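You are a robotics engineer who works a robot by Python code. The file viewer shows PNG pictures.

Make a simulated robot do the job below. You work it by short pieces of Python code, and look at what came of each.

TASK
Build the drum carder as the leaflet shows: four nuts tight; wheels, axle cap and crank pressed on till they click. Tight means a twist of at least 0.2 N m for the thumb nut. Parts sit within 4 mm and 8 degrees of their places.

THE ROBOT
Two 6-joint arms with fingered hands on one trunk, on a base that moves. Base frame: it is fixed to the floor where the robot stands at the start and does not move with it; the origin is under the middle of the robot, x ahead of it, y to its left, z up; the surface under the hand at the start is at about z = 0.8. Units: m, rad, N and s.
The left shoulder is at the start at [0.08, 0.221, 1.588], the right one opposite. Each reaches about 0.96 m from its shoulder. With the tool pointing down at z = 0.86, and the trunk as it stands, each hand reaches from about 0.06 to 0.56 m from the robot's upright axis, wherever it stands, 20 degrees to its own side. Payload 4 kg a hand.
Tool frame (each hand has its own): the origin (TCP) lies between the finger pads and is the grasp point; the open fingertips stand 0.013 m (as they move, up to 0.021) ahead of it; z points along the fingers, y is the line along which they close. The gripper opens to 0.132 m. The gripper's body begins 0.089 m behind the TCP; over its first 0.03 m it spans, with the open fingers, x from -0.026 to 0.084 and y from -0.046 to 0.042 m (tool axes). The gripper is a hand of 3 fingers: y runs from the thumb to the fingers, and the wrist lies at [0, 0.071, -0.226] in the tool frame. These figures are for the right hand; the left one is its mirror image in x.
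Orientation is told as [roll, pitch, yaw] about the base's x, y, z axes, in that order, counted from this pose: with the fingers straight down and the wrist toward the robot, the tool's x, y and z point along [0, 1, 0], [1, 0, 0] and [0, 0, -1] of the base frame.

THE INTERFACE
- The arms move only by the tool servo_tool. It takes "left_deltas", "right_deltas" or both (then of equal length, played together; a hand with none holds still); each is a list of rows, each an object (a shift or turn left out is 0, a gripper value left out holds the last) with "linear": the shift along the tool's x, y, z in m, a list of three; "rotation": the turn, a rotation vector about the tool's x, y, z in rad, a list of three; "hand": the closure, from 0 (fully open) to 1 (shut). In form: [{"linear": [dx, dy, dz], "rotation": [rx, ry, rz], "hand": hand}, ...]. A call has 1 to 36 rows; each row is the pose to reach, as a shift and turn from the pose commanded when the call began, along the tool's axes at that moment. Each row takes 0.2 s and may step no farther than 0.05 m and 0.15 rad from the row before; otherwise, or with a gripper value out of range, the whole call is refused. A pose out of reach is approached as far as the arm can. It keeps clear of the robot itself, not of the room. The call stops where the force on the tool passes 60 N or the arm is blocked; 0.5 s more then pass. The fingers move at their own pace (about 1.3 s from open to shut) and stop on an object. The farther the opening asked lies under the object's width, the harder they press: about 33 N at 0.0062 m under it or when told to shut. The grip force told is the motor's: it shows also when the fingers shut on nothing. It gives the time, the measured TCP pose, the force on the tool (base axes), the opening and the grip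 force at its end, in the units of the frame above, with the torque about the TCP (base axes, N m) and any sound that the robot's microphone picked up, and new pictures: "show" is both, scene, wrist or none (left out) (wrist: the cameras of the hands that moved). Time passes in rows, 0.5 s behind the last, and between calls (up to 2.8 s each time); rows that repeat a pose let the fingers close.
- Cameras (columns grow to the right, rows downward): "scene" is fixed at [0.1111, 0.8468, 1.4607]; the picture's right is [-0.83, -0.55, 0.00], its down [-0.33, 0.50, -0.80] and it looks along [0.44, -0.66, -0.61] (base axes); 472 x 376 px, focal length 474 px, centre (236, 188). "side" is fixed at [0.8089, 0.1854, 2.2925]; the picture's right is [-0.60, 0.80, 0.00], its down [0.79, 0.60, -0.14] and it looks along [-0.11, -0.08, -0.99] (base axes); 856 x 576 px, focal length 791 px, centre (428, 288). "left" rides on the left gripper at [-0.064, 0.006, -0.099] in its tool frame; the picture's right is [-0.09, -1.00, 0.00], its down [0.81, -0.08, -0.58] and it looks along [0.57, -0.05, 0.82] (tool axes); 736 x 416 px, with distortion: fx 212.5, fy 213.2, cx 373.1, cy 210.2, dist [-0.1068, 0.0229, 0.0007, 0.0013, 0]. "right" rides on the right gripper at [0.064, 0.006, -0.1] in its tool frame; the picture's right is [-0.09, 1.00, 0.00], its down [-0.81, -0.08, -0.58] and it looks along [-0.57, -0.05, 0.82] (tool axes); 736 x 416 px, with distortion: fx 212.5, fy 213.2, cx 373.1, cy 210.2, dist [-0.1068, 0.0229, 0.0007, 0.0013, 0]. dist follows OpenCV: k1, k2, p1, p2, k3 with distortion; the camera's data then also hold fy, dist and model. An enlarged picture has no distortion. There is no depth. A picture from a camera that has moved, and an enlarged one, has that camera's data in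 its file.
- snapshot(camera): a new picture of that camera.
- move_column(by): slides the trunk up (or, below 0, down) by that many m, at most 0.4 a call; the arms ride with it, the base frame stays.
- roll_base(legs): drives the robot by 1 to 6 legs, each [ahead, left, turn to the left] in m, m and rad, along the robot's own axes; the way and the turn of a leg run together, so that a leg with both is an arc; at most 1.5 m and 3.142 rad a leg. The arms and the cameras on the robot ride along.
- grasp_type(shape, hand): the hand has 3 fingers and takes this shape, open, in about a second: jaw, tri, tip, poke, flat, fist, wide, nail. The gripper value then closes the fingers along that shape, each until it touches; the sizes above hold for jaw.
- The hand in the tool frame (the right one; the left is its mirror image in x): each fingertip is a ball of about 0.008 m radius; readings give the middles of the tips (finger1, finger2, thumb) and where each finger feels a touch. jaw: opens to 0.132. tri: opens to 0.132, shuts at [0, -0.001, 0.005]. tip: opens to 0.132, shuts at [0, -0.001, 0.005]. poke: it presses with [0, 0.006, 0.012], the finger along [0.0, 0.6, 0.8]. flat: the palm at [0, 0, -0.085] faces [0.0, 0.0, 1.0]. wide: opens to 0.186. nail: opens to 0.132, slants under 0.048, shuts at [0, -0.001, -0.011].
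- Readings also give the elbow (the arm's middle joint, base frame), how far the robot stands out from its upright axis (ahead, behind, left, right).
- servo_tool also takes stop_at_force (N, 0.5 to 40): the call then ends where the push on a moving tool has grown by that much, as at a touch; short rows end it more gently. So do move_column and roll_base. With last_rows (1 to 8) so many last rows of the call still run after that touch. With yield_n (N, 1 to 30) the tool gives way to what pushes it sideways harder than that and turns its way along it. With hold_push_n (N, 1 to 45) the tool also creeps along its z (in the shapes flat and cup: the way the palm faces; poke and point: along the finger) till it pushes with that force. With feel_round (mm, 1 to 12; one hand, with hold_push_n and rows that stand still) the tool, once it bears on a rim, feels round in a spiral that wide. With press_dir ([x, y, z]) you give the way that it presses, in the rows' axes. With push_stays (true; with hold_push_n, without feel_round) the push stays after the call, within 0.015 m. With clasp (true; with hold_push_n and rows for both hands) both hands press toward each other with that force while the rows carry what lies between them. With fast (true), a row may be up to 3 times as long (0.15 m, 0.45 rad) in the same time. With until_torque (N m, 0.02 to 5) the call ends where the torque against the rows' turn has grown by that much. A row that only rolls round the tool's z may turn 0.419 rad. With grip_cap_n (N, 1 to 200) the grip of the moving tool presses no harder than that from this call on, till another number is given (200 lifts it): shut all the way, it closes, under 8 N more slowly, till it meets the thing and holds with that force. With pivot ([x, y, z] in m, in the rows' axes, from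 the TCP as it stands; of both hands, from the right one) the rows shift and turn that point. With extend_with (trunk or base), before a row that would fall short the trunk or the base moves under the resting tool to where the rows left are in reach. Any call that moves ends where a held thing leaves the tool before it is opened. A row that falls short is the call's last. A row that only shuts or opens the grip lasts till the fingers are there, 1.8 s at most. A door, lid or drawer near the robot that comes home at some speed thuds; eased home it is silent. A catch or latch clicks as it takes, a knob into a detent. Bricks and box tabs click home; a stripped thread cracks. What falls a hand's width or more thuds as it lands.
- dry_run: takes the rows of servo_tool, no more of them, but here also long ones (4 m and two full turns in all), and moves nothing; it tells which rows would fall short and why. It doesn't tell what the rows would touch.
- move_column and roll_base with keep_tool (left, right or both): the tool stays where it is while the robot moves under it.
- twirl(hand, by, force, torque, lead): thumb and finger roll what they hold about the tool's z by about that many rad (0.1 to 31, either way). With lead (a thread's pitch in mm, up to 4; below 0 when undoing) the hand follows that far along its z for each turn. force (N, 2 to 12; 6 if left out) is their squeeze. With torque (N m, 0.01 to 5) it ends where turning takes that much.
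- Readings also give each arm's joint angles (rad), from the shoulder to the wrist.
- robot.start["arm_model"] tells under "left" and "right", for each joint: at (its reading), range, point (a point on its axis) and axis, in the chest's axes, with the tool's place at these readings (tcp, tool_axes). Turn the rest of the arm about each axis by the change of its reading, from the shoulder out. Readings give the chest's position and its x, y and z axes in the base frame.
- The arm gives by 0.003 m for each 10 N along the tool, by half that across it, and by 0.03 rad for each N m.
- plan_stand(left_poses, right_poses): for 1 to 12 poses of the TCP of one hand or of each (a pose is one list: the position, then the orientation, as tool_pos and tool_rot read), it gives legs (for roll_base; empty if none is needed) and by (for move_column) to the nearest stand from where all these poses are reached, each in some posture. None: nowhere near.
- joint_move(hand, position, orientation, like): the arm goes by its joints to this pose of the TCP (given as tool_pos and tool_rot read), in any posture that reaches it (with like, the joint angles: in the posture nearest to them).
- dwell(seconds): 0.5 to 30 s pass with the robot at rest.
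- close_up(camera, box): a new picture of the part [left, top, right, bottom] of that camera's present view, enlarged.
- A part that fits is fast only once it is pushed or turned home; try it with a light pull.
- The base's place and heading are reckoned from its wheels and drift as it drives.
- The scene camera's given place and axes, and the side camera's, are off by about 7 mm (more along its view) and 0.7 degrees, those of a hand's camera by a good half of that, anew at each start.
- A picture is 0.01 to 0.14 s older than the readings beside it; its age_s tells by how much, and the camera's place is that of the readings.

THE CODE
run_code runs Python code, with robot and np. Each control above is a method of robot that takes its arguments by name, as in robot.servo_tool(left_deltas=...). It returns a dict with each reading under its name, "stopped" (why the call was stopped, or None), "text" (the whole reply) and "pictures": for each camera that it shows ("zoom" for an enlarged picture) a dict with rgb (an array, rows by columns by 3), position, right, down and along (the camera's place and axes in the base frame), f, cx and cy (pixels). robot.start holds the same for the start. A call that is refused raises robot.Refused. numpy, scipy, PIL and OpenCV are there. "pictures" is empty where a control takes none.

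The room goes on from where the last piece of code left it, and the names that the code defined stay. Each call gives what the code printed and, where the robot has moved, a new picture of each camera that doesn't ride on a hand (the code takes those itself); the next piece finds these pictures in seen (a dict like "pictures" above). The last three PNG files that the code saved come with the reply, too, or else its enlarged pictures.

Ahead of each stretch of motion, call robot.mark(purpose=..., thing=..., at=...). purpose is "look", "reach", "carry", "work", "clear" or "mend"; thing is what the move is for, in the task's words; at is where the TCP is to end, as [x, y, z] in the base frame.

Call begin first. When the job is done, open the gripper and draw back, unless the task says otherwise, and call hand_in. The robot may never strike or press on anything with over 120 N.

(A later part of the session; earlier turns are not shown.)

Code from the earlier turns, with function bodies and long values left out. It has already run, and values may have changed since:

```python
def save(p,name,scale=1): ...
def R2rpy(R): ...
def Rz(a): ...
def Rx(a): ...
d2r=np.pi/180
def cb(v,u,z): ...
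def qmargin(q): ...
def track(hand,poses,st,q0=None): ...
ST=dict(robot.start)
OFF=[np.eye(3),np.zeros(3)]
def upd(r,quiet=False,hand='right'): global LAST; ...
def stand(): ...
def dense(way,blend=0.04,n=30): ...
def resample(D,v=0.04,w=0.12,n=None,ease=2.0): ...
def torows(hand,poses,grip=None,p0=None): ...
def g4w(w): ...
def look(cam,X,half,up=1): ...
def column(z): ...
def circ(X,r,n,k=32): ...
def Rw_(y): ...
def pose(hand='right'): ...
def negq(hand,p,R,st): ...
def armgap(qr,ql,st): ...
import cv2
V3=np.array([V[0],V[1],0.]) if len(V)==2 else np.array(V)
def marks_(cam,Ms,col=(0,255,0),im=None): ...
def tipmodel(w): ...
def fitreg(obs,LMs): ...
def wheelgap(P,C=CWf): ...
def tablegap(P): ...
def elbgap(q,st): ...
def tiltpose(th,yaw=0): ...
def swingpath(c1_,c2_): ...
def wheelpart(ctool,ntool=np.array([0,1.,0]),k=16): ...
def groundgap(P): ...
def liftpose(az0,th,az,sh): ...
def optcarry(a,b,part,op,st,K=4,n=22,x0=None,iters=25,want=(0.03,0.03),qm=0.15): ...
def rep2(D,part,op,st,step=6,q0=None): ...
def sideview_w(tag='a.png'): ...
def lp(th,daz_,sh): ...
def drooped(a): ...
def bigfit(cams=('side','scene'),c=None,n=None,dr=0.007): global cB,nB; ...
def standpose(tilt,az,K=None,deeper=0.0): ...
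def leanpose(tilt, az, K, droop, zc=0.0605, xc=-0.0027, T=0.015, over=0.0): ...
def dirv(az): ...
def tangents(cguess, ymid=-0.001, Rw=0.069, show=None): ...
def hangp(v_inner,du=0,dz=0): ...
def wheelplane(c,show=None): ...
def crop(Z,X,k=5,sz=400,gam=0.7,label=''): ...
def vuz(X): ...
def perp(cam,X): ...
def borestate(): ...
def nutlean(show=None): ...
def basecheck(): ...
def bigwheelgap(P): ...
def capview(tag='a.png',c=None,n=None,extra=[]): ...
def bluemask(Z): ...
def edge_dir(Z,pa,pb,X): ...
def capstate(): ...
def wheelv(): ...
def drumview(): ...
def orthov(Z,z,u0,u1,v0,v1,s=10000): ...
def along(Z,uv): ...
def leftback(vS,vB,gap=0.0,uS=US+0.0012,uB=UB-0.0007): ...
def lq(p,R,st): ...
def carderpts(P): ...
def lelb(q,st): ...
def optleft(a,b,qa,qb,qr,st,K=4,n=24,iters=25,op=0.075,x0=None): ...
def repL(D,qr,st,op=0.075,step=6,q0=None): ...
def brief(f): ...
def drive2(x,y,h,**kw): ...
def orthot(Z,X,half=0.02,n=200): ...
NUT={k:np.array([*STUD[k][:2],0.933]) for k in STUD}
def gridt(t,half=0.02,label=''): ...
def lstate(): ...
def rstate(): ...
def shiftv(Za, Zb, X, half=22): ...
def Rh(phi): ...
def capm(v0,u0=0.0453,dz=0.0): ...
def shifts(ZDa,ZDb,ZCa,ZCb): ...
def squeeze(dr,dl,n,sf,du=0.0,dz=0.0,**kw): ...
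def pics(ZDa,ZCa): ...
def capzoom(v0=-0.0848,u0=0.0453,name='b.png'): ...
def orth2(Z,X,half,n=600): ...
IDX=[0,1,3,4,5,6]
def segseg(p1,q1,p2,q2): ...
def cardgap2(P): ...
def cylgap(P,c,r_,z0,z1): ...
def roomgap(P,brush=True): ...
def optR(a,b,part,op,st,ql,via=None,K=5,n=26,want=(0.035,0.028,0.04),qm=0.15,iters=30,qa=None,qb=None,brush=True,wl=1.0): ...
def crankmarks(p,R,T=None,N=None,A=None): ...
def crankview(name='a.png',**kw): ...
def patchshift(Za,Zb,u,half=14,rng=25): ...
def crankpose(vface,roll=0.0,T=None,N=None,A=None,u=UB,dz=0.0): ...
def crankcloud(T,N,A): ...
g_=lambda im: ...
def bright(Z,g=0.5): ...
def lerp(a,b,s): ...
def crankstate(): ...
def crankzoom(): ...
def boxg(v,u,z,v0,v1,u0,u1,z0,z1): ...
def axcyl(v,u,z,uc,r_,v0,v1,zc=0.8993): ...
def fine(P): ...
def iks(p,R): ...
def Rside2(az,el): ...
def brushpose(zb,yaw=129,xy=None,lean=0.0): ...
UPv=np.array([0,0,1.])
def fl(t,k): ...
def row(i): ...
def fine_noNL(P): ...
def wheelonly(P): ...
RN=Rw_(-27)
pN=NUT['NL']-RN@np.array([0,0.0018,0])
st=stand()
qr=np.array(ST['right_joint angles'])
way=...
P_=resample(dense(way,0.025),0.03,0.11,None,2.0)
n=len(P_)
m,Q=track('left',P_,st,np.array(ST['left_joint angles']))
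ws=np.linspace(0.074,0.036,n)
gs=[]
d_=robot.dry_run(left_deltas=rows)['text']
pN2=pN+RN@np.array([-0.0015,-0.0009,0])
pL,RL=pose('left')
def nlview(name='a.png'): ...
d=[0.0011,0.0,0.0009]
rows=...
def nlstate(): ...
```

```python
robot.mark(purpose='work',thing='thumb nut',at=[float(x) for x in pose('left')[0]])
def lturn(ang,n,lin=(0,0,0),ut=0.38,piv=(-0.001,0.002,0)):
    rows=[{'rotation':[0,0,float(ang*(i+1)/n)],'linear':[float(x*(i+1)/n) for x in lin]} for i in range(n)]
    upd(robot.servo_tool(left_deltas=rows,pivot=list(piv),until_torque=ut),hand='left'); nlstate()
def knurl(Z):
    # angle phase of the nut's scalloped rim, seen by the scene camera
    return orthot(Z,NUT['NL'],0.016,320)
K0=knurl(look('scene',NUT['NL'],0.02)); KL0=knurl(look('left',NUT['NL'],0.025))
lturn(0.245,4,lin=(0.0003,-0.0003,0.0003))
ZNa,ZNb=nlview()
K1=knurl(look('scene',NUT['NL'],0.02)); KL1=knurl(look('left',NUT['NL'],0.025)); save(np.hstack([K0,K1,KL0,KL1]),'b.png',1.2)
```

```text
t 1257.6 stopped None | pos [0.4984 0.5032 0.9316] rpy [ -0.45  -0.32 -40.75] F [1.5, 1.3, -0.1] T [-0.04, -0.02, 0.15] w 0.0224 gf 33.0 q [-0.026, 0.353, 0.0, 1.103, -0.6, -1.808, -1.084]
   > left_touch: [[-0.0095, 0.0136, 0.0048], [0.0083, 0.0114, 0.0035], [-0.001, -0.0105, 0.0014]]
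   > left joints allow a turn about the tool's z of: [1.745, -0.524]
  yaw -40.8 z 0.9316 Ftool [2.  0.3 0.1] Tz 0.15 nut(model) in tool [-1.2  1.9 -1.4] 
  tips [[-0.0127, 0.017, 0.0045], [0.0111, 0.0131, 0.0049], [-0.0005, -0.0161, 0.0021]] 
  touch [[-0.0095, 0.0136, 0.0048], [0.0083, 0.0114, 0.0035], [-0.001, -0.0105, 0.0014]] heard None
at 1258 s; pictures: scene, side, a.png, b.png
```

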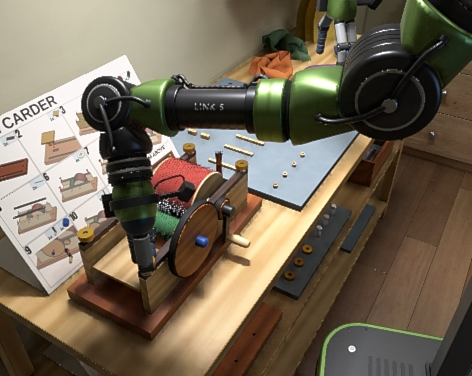

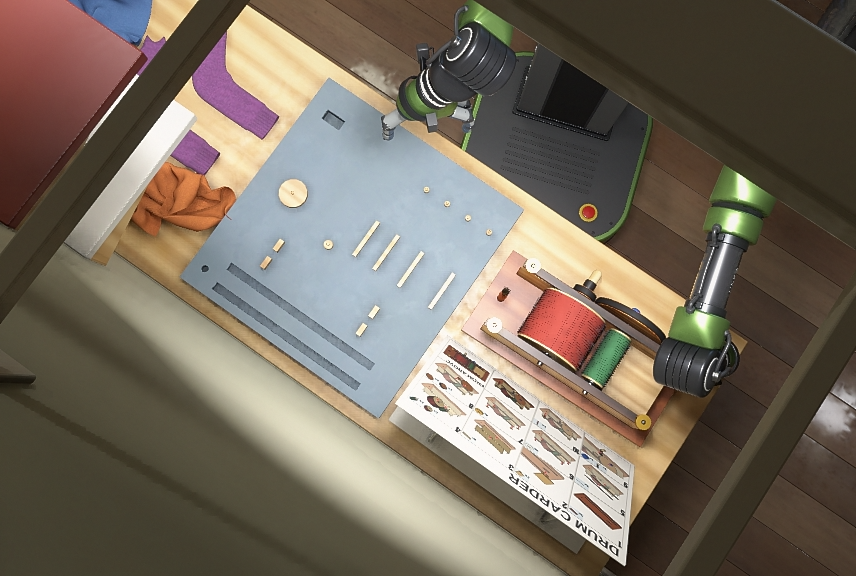

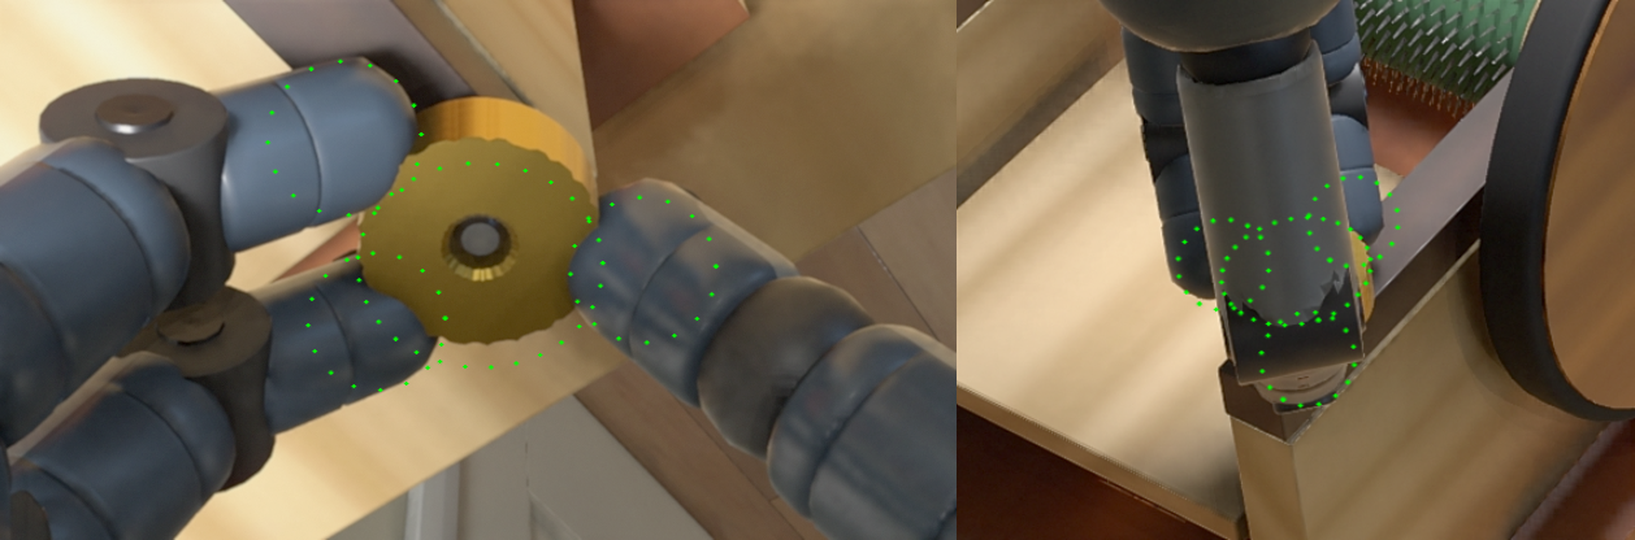

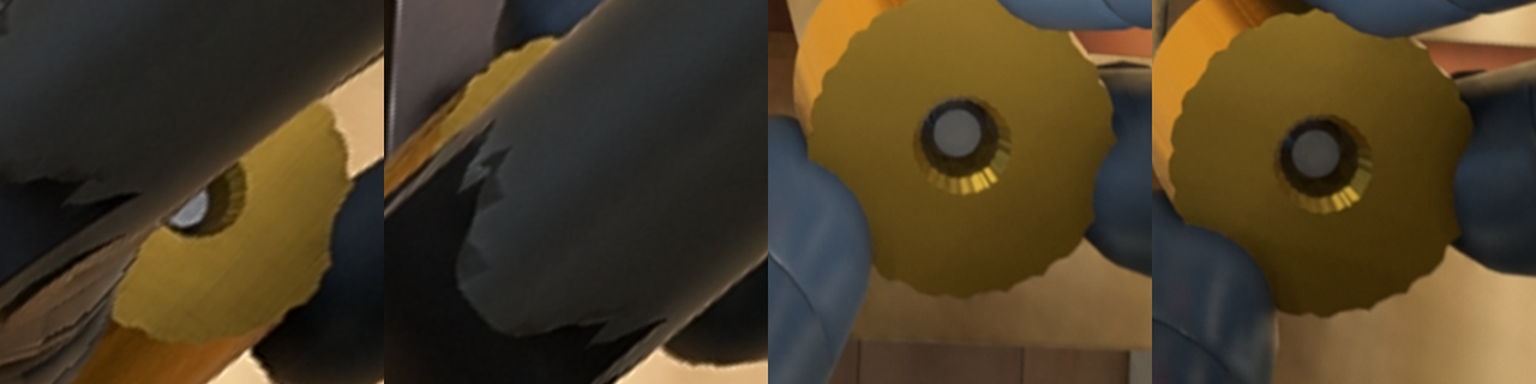

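```python
lturn(0.155,3,lin=(-0.0012,0,0.0002),ut=0.22,piv=(-0.002,0.002,0))
ZNa,ZNb=nlview()
KL2=knurl(look('left',NUT['NL'],0.025)); save(np.hstack([KL0,KL1,KL2]),'b.png',1.4)
```

```text
t 1258.9 stopped None | pos [0.5002 0.5028 0.9338] rpy [ -0.16  -0.42 -49.51] F [1.2, 6.0, -0.2] T [-0.03, -0.01, 0.09] w 0.0216 gf 33.1 q [-0.037, 0.319, 0.0, 1.155, -0.642, -1.735, -1.208]
   > left_touch: [[-0.009, 0.0127, 0.0036], [0.0065, 0.0092, 0.0037], [-0.0001, -0.0109, 0.0019]]
   > left joints allow a turn about the tool's z of: [1.571, -0.698]
  yaw -49.5 z 0.9338 Ftool [ 4.7 -3.9  0.2] Tz 0.09 nut(model) in tool [-1.9  0.6  0.8] 
  tips [[-0.0123, 0.0177, 0.0041], [0.0119, 0.0106, 0.0031], [-0.0005, -0.0161, 0.0021]] 
  touch [[-0.009, 0.0127, 0.0036], [0.0065, 0.0092, 0.0037], [-0.0001, -0.0109, 0.0019]] heard None
at 1259 s; pictures: scene, side, a.png, b.png
```

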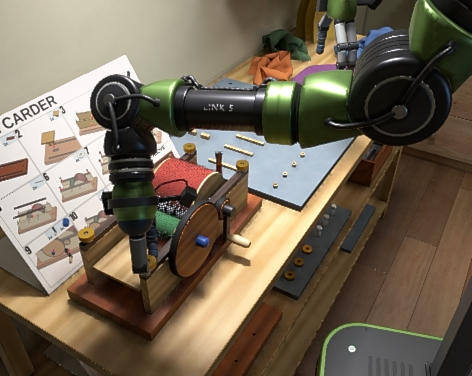

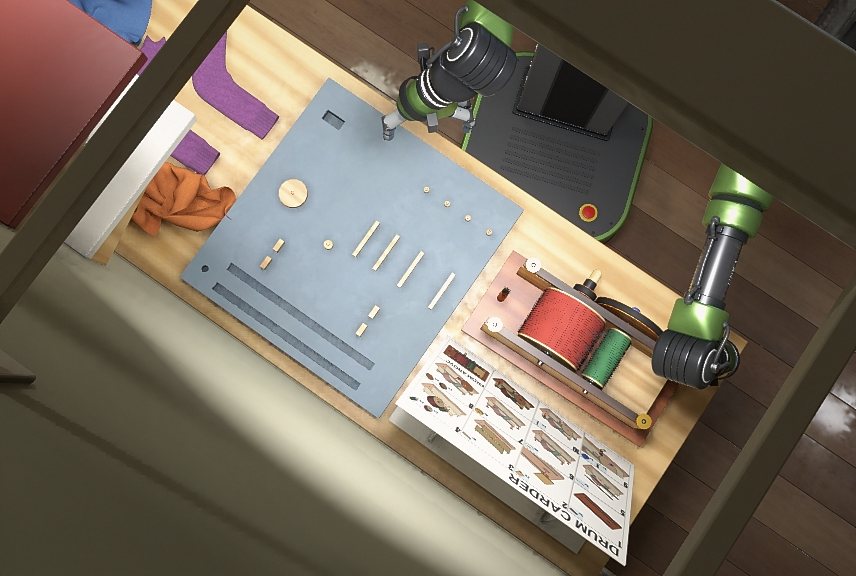

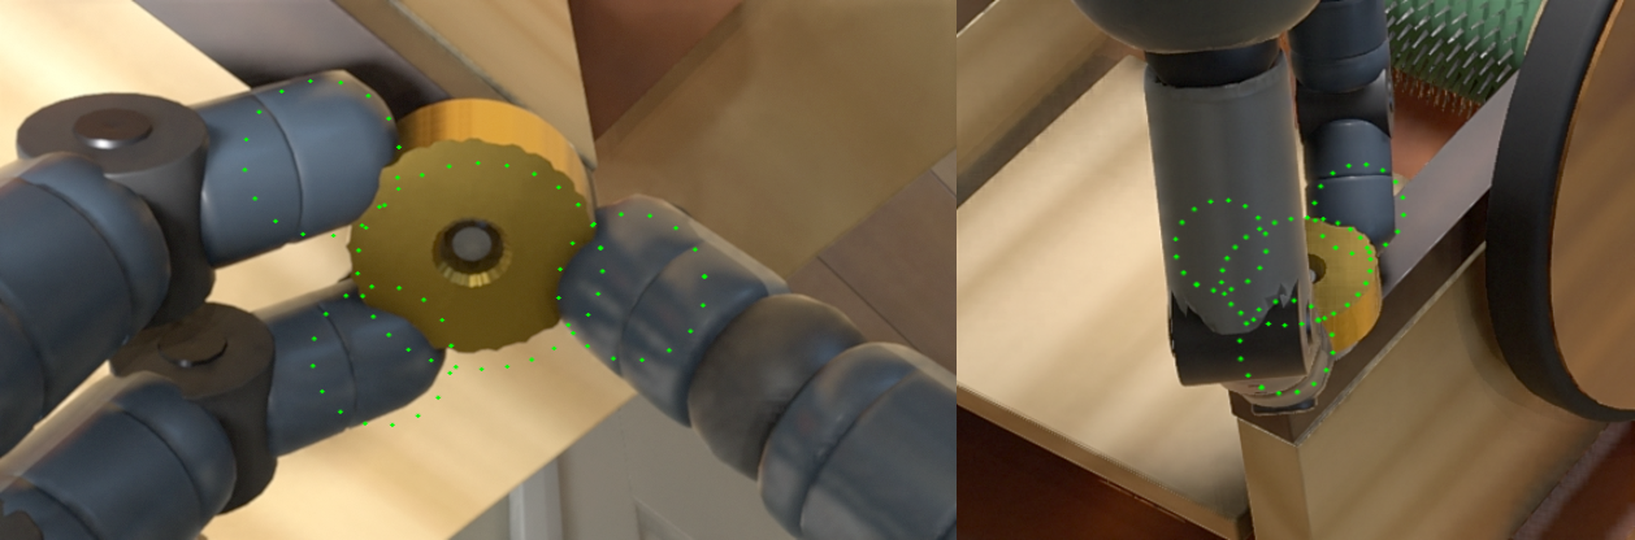

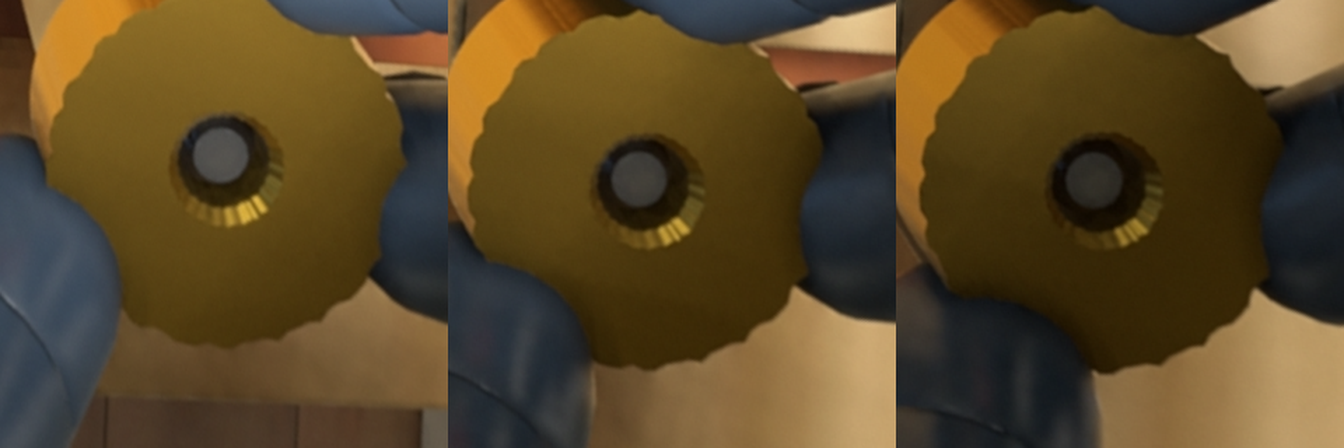

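```python
pL,RL=pose('left')
robot.mark(purpose='mend',thing='thumb nut',at=[float(x) for x in pN2])
RN=Rw_(-24)@Rx(-1.5*d2r)
pN3=NUT['NL']-V3*0.001-RN@np.array([0.0032,0.0018,0]); pN3[2]=0.9322
showq=negq('left',pN3,RN,stand()); print(showq[0][IDX].round(2),showq[1])
r0=[{'linear':[0,0,0],'hand':float(g4w(0.034))}]
upd(robot.servo_tool(left_deltas=r0),hand='left'); pL,RL=pose('left')
rows=torows('left',[(lerp((pL,RL),(pN3,RN),s)[0]+np.array([0,0,0.002*np.sin(np.pi*s)]),lerp((pL,RL),(pN3,RN),s)[1]) for s in (0.15,0.4,0.65,0.88,1,1)])
upd(robot.servo_tool(left_deltas=rows),hand='left'); nlstate(); ZNa,ZNb=nlview(); basecheck()
```

```text
[-0.01  0.37  1.07 -0.48 -1.92 -0.83] 0.08380190254005249
t 1261.1 stopped None | pos [0.5003 0.5024 0.9339] rpy [ -0.22  -0.39 -49.53] F [0.3, -0.1, 0.0] T [0.0, 0.0, 0.03] w 0.0344 gf 0.1 q [-0.035, 0.321, 0.0, 1.15, -0.641, -1.733, -1.208]
   > left joints allow a turn about the tool's z of: [1.571, -0.698]
t 1263.2 stopped None | pos [0.4934 0.4981 0.9312] rpy [  0.09  -1.06 -24.25] F [-1.2, 0.3, 0.3] T [-0.01, 0.02, -0.02] w 0.0352 gf 0.0 q [-0.005, 0.37, 0.0, 1.077, -0.49, -1.922, -0.834]
   > left joints allow a turn about the tool's z of: [2.094, -0.175]
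  yaw -24.3 z 0.9312 Ftool [-0.2 -1.2 -0.3] Tz -0.02 nut(model) in tool [ 5.1  4.  -1.7] 
  tips [[-0.0118, 0.0247, 0.005], [0.012, 0.0247, 0.0051], [0.0011, -0.0262, 0.0036]] 
  touch None heard None
at 1263 s; pictures: scene, side, a.png, b.png
```

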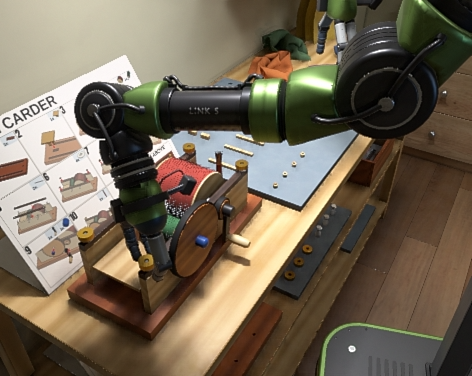

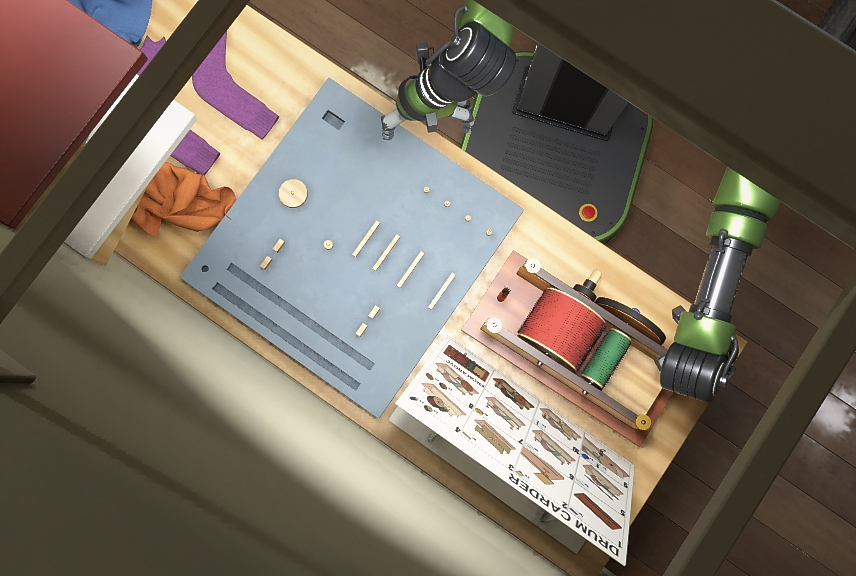

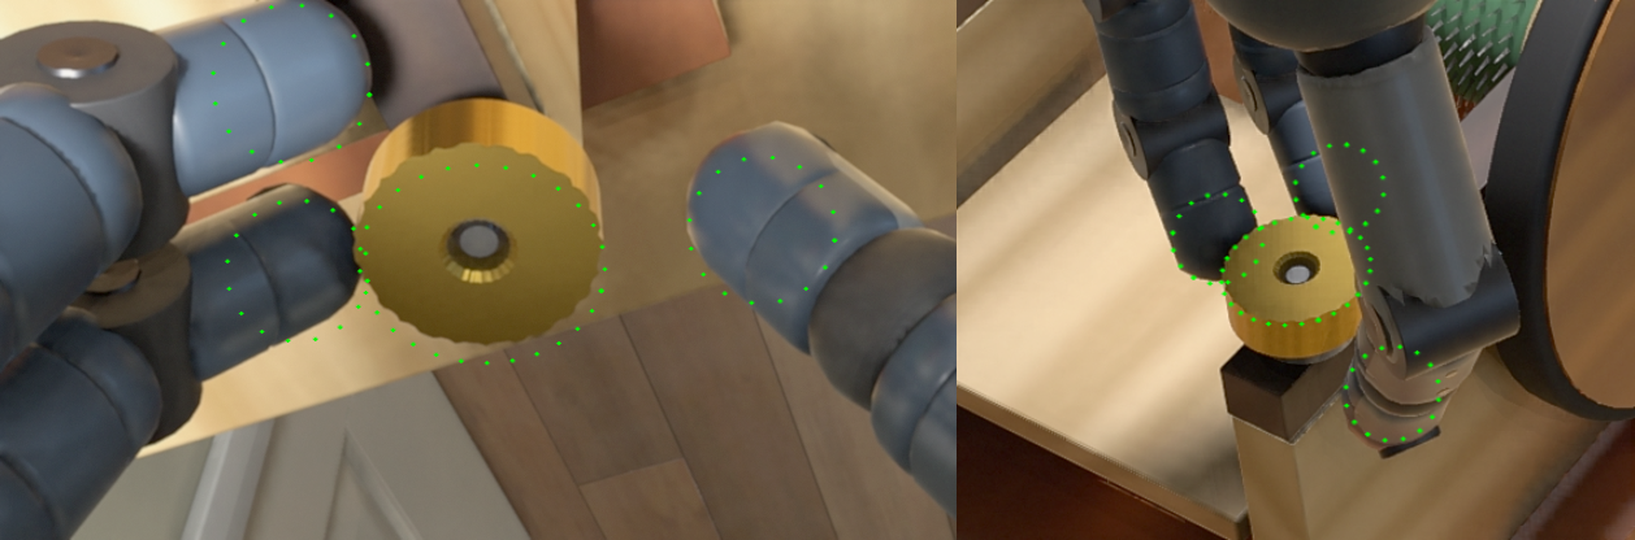

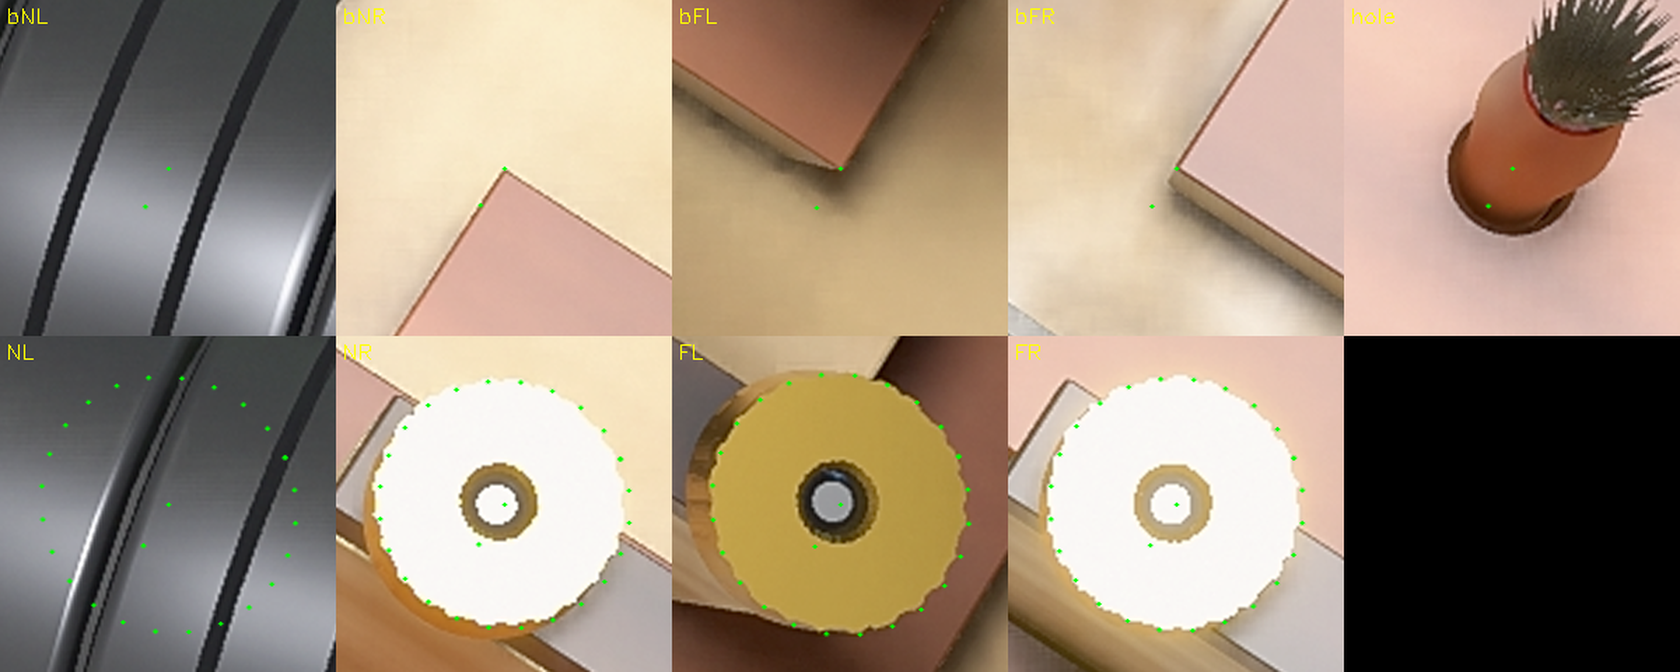

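```python
def lcen():
    t=np.array(ST['left_fingertips'])[:,:2]; a=t[0]-t[2]; b=t[1]-t[2]
    c=np.linalg.solve(2*np.array([a,b]),[a@a,b@b]); print('  nut centre by tips',((c+t[2])*1e3).round(1),'R',round(np.linalg.norm(c)*1e3,1)); return c+t[2]
d=[0.0012,0.0016,0.0]
rows=[{'linear':d,'hand':float(g4w(0.031))}]*2+[{'linear':d,'hand':float(g4w(0.02))},{'linear':d,'hand':1.0},{'linear':d,'hand':1.0}]
upd(robot.servo_tool(left_deltas=rows),hand='left'); nlstate(); c_=lcen(); ZNa,ZNb=nlview(); KL0=knurl(look('left',NUT['NL'],0.025))
```

```text
t 1265.2 stopped None | pos [0.495  0.4976 0.9302] rpy [  0.13  -1.22 -24.34] F [-1.2, -0.8, -0.5] T [-0.02, -0.05, -0.01] w 0.0225 gf 23.3 q [-0.007, 0.375, 0.0, 1.068, -0.489, -1.918, -0.833]
   > left_touch: [[-0.0068, 0.0095, 0.0031], [0.0105, 0.0136, 0.0056], [0.001, -0.0095, 0.0018]]
   > left joints allow a turn about the tool's z of: [2.094, -0.349]
  yaw -24.3 z 0.9302 Ftool [-1.2 -0.8  0.5] Tz -0.01 nut(model) in tool [ 4.9  2.4 -2.8] 
  tips [[-0.0116, 0.0137, 0.0034], [0.0122, 0.0193, 0.005], [0.0004, -0.0162, 0.0022]] 
  touch [[-0.0068, 0.0095, 0.0031], [0.0105, 0.0136, 0.0056], [0.001, -0.0095, 0.0018]] heard None
  nut centre by tips [3.6 2.4] R 18.9
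at 1265 s; pictures: scene, side, a.png
```

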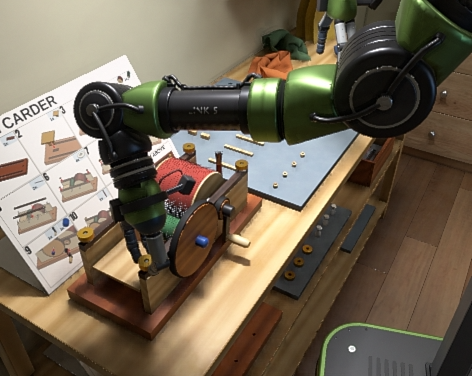

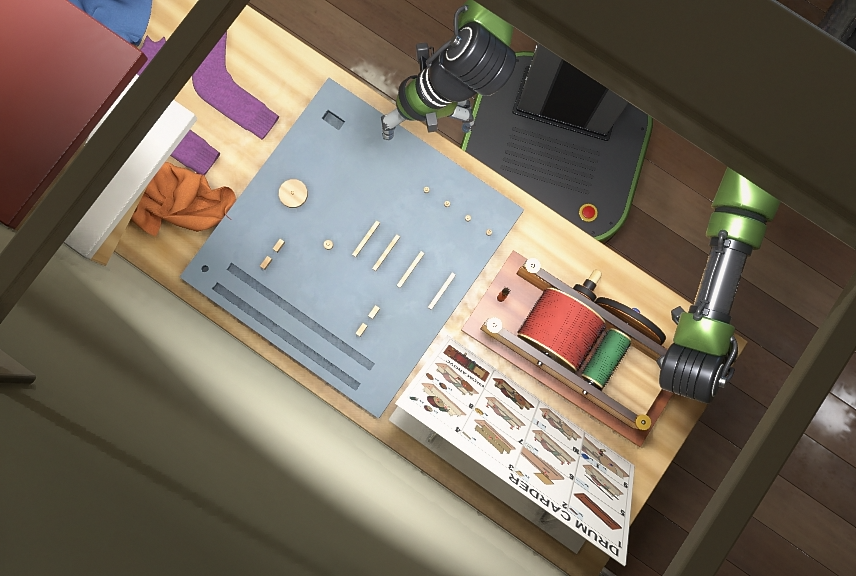

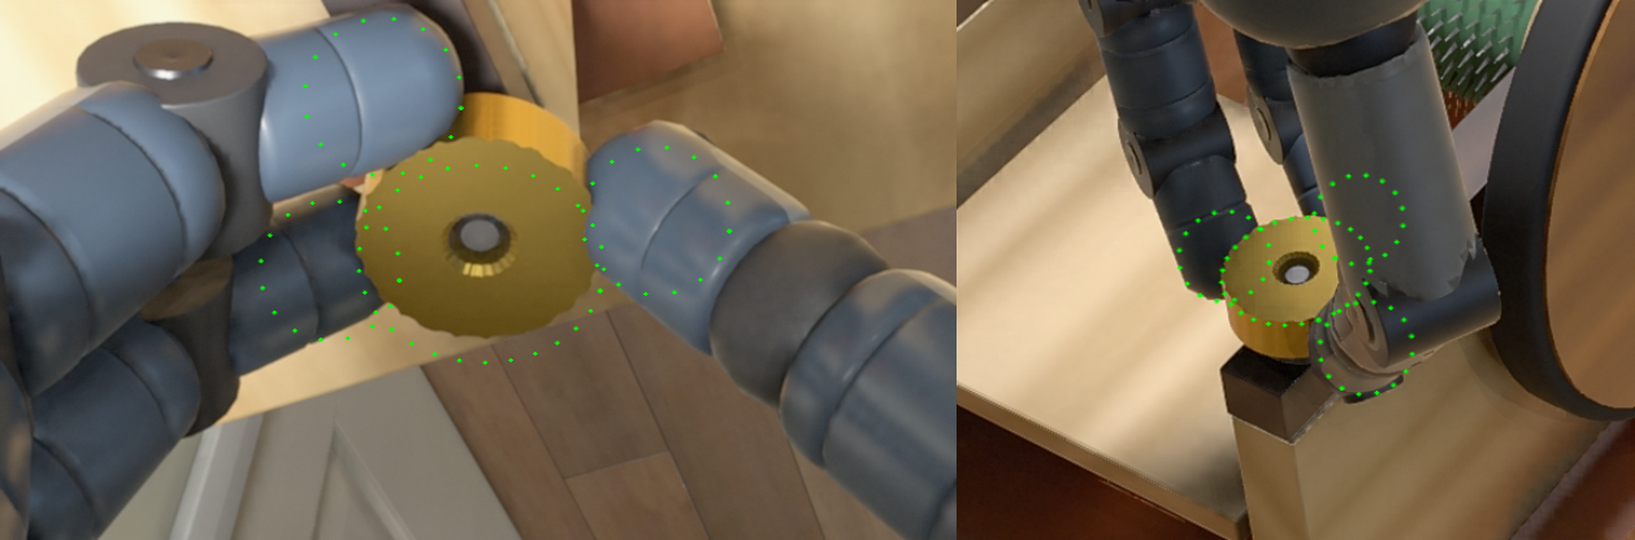

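```python
robot.mark(purpose='work',thing='thumb nut',at=[float(x) for x in pose('left')[0]])
lturn(0.19,4,lin=(0.002,0.0,0.0),ut=0.38,piv=(0.003,0.002,0)); c_=lcen()
ZNa,ZNb=nlview()
KL1=knurl(look('left',NUT['NL'],0.025)); save(np.hstack([KL0,KL1]),'b.png',1.4)
```

```text
t 1266.6 stopped None | pos [0.4953 0.4992 0.9306] rpy [  0.4   -1.41 -34.71] F [-1.4, -4.4, -0.2] T [-0.03, -0.06, 0.3] w 0.0225 gf 32.6 q [-0.016, 0.344, 0.0, 1.114, -0.555, -1.841, -0.99]
   > left_touch: [[-0.0077, 0.0108, 0.003], [0.0087, 0.0149, 0.0049], [0.0027, -0.0098, 0.002]]
   > left joints allow a turn about the tool's z of: [1.92, -0.524]
  yaw -34.7 z 0.9306 Ftool [-4.4  1.4  0.2] Tz 0.3 nut(model) in tool [ 3.8  2.1 -2.3] 
  tips [[-0.0115, 0.0131, 0.0032], [0.0122, 0.0193, 0.005], [0.0007, -0.0147, 0.0002]] 
  touch [[-0.0077, 0.0108, 0.003], [0.0087, 0.0149, 0.0049], [0.0027, -0.0098, 0.002]] heard None
  nut centre by tips [3.7 3.2] R 18.2
at 1267 s; pictures: scene, side, a.png, b.png
```

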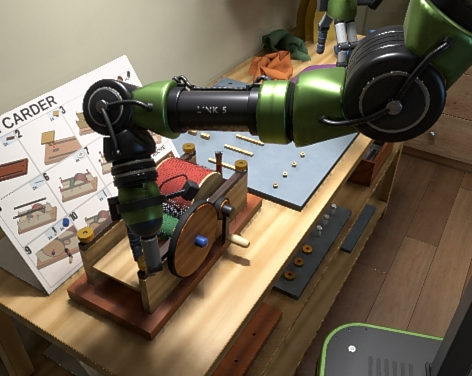

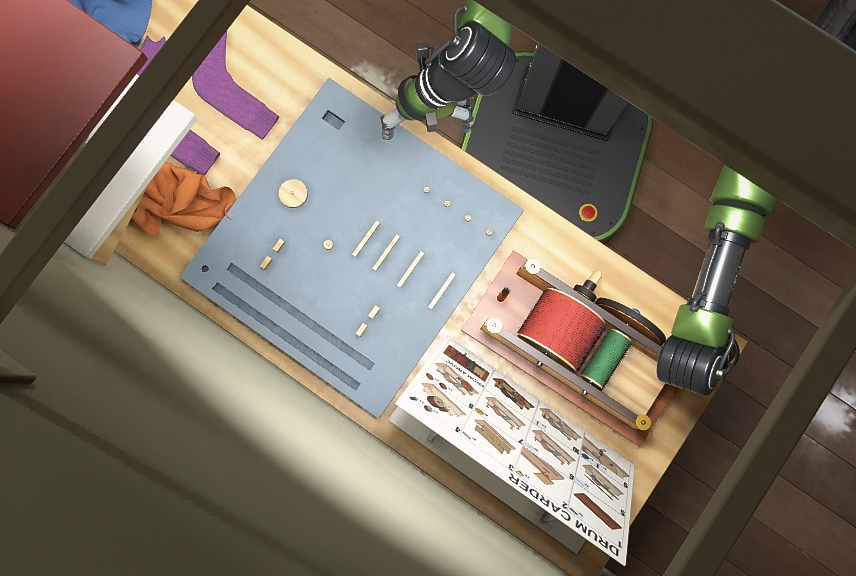

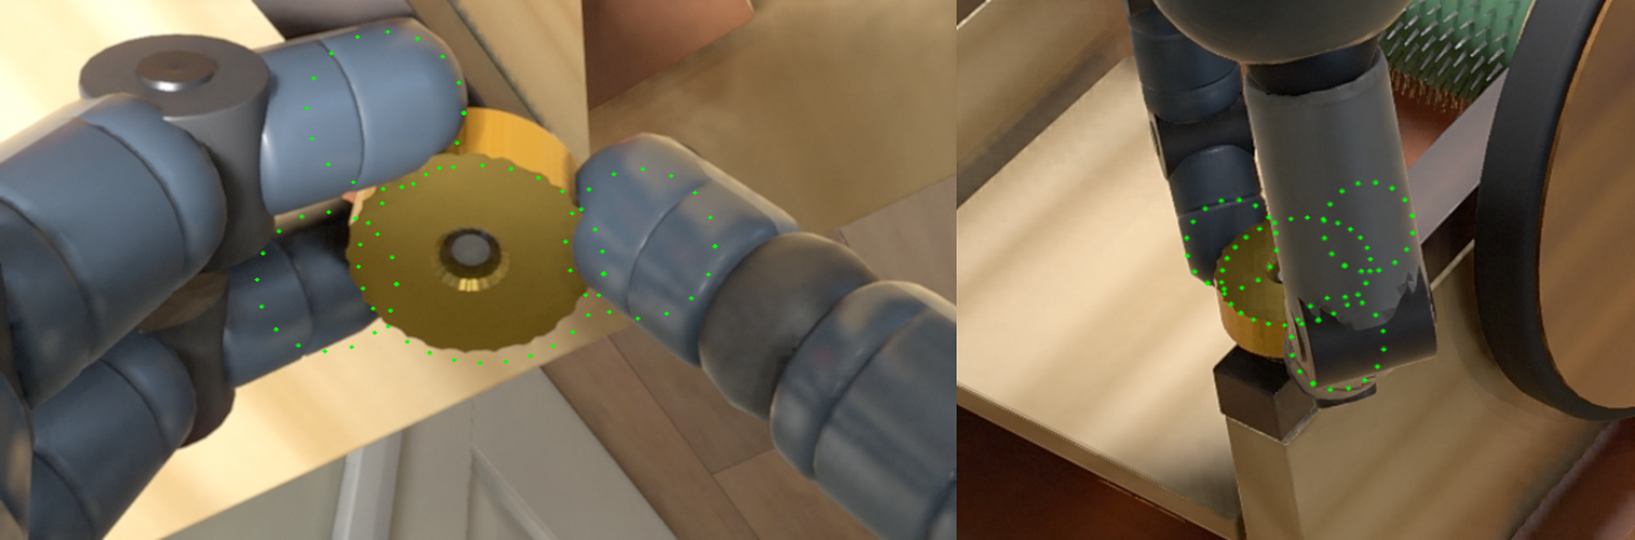

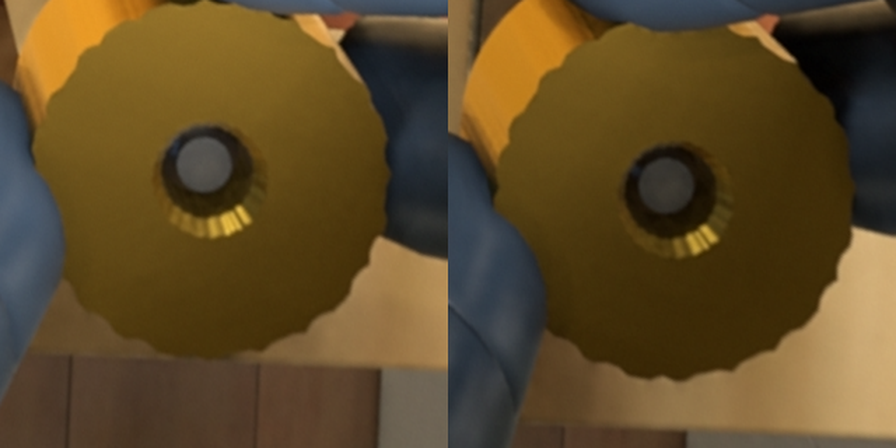

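```python
pL,RL=pose('left'); pE=np.array([0.30,0.47,0.97])
robot.mark(purpose='clear',thing='thumb nut',at=[float(x) for x in pE])
upd(robot.servo_tool(left_deltas=[{'linear':[0.0005,0,0],'hand':float(g4w(0.038))}]),hand='left')
pL,RL=pose('left'); st=stand(); qr=np.array(ST['right_joint angles'])
way=[(pL,RL),(pL+np.array([0,0,0.042]),RL@Rz(4*d2r)),(np.array([0.43,0.495,0.985]),Rw_(-58)),(pE,Rw_(-92))]
DD=dense(way,0.015); head=[(pL+np.array([0,0,s]),RL) for s in (0.006,0.018)]
i0=min(range(len(DD)),key=lambda i:np.linalg.norm(DD[i][0]-head[-1][0]))
P_=head+resample(DD[i0:],0.028,0.11,None,2.0); n=len(P_)
m,Q=track('left',P_,st,np.array(ST['left_joint angles'])); ws=np.r_[0.038,0.038,0.04,np.linspace(0.045,0.11,n-3)]; gs=[]
for i,(p,R) in enumerate(P_):
    TM=tipmodel(ws[i])*np.array([-1,1,1,1]); P=p+TM[:,:3]@R.T
    gs.append((float((fine(P)-TM[:,3]).min()),armgap(qr,Q[i],st)[0],lelb(Q[i],st),qmargin(Q[i])))
print(np.round(gs,3))
rows=torows('left',P_,[float(g4w(w_)) for w_ in ws]); d_=robot.dry_run(left_deltas=rows)['text']; print(d_[:100])
if d_.startswith('every row') and min(g[0] for g in gs[1:])>0.003:
    upd(robot.servo_tool(left_deltas=rows),hand='left')
    Zc=look('side',cb(-0.02,0,0.88),0.17); save(Zc['rgb'],'a.png',1.7)
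    Zc2=look('scene',cb(-0.03,0,0.88),0.17); save(bright(Zc2,0.75)['rgb'],'c.png',2.6)
    basecheck(); wheelv()
```

```text
t 1269.0 stopped None | pos [0.497  0.5016 0.9298] rpy [  0.56  -1.2  -35.18] F [0.1, -0.6, 0.7] T [0.0, -0.01, -0.01] w 0.0381 gf 0.0 q [-0.017, 0.346, 0.0, 1.11, -0.564, -1.836, -0.995]
   > left joints allow a turn about the tool's z of: [1.92, -0.524]
[[0.005 0.264 0.239 0.153]
 [0.009 0.265 0.236 0.12 ]
 [0.014 0.265 0.233 0.121]
 [0.023 0.267 0.222 0.098]
 [0.018 0.274 0.199 0.118]
 [0.018 0.282 0.176 0.152]
 [0.024 0.291 0.154 0.195]
 [0.031 0.293 0.129 0.256]
 [0.052 0.295 0.105 0.326]
 [0.077 0.294 0.082 0.403]
 [0.105 0.292 0.061 0.487]
 [0.131 0.293 0.042 0.578]
 [0.149 0.293 0.03  0.569]
 [0.155 0.291 0.026 0.557]]
every row is in reach
left fingertips at the last pose, as now bent (base frame): [[0.293, 0.439, 0.
t 1272.9 stopped None | pos [0.2985 0.4692 0.9698] rpy [  0.12  -0.2  -91.88] F [-0.9, -0.2, -0.3] T [-0.01, 0.04, 0.01] w 0.1102 gf 0.1 q [0.091, -0.372, 0.0, 2.009, -0.621, -1.323, -1.991]
   > left joints allow a turn about the tool's z of: [0.698, -1.047]
['scene'] C [0.4821 0.3975 0.9019] n [-0.9977 -0.0673  0.008 ] pts 55 med res 0.06
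  wheel outer face (v,u,z) [-0.0866  0.0483  0.9019] n.u,n.z [0.0046 0.008 ]
at 1273 s; pictures: scene, side, a.png, c.png, b.png
```

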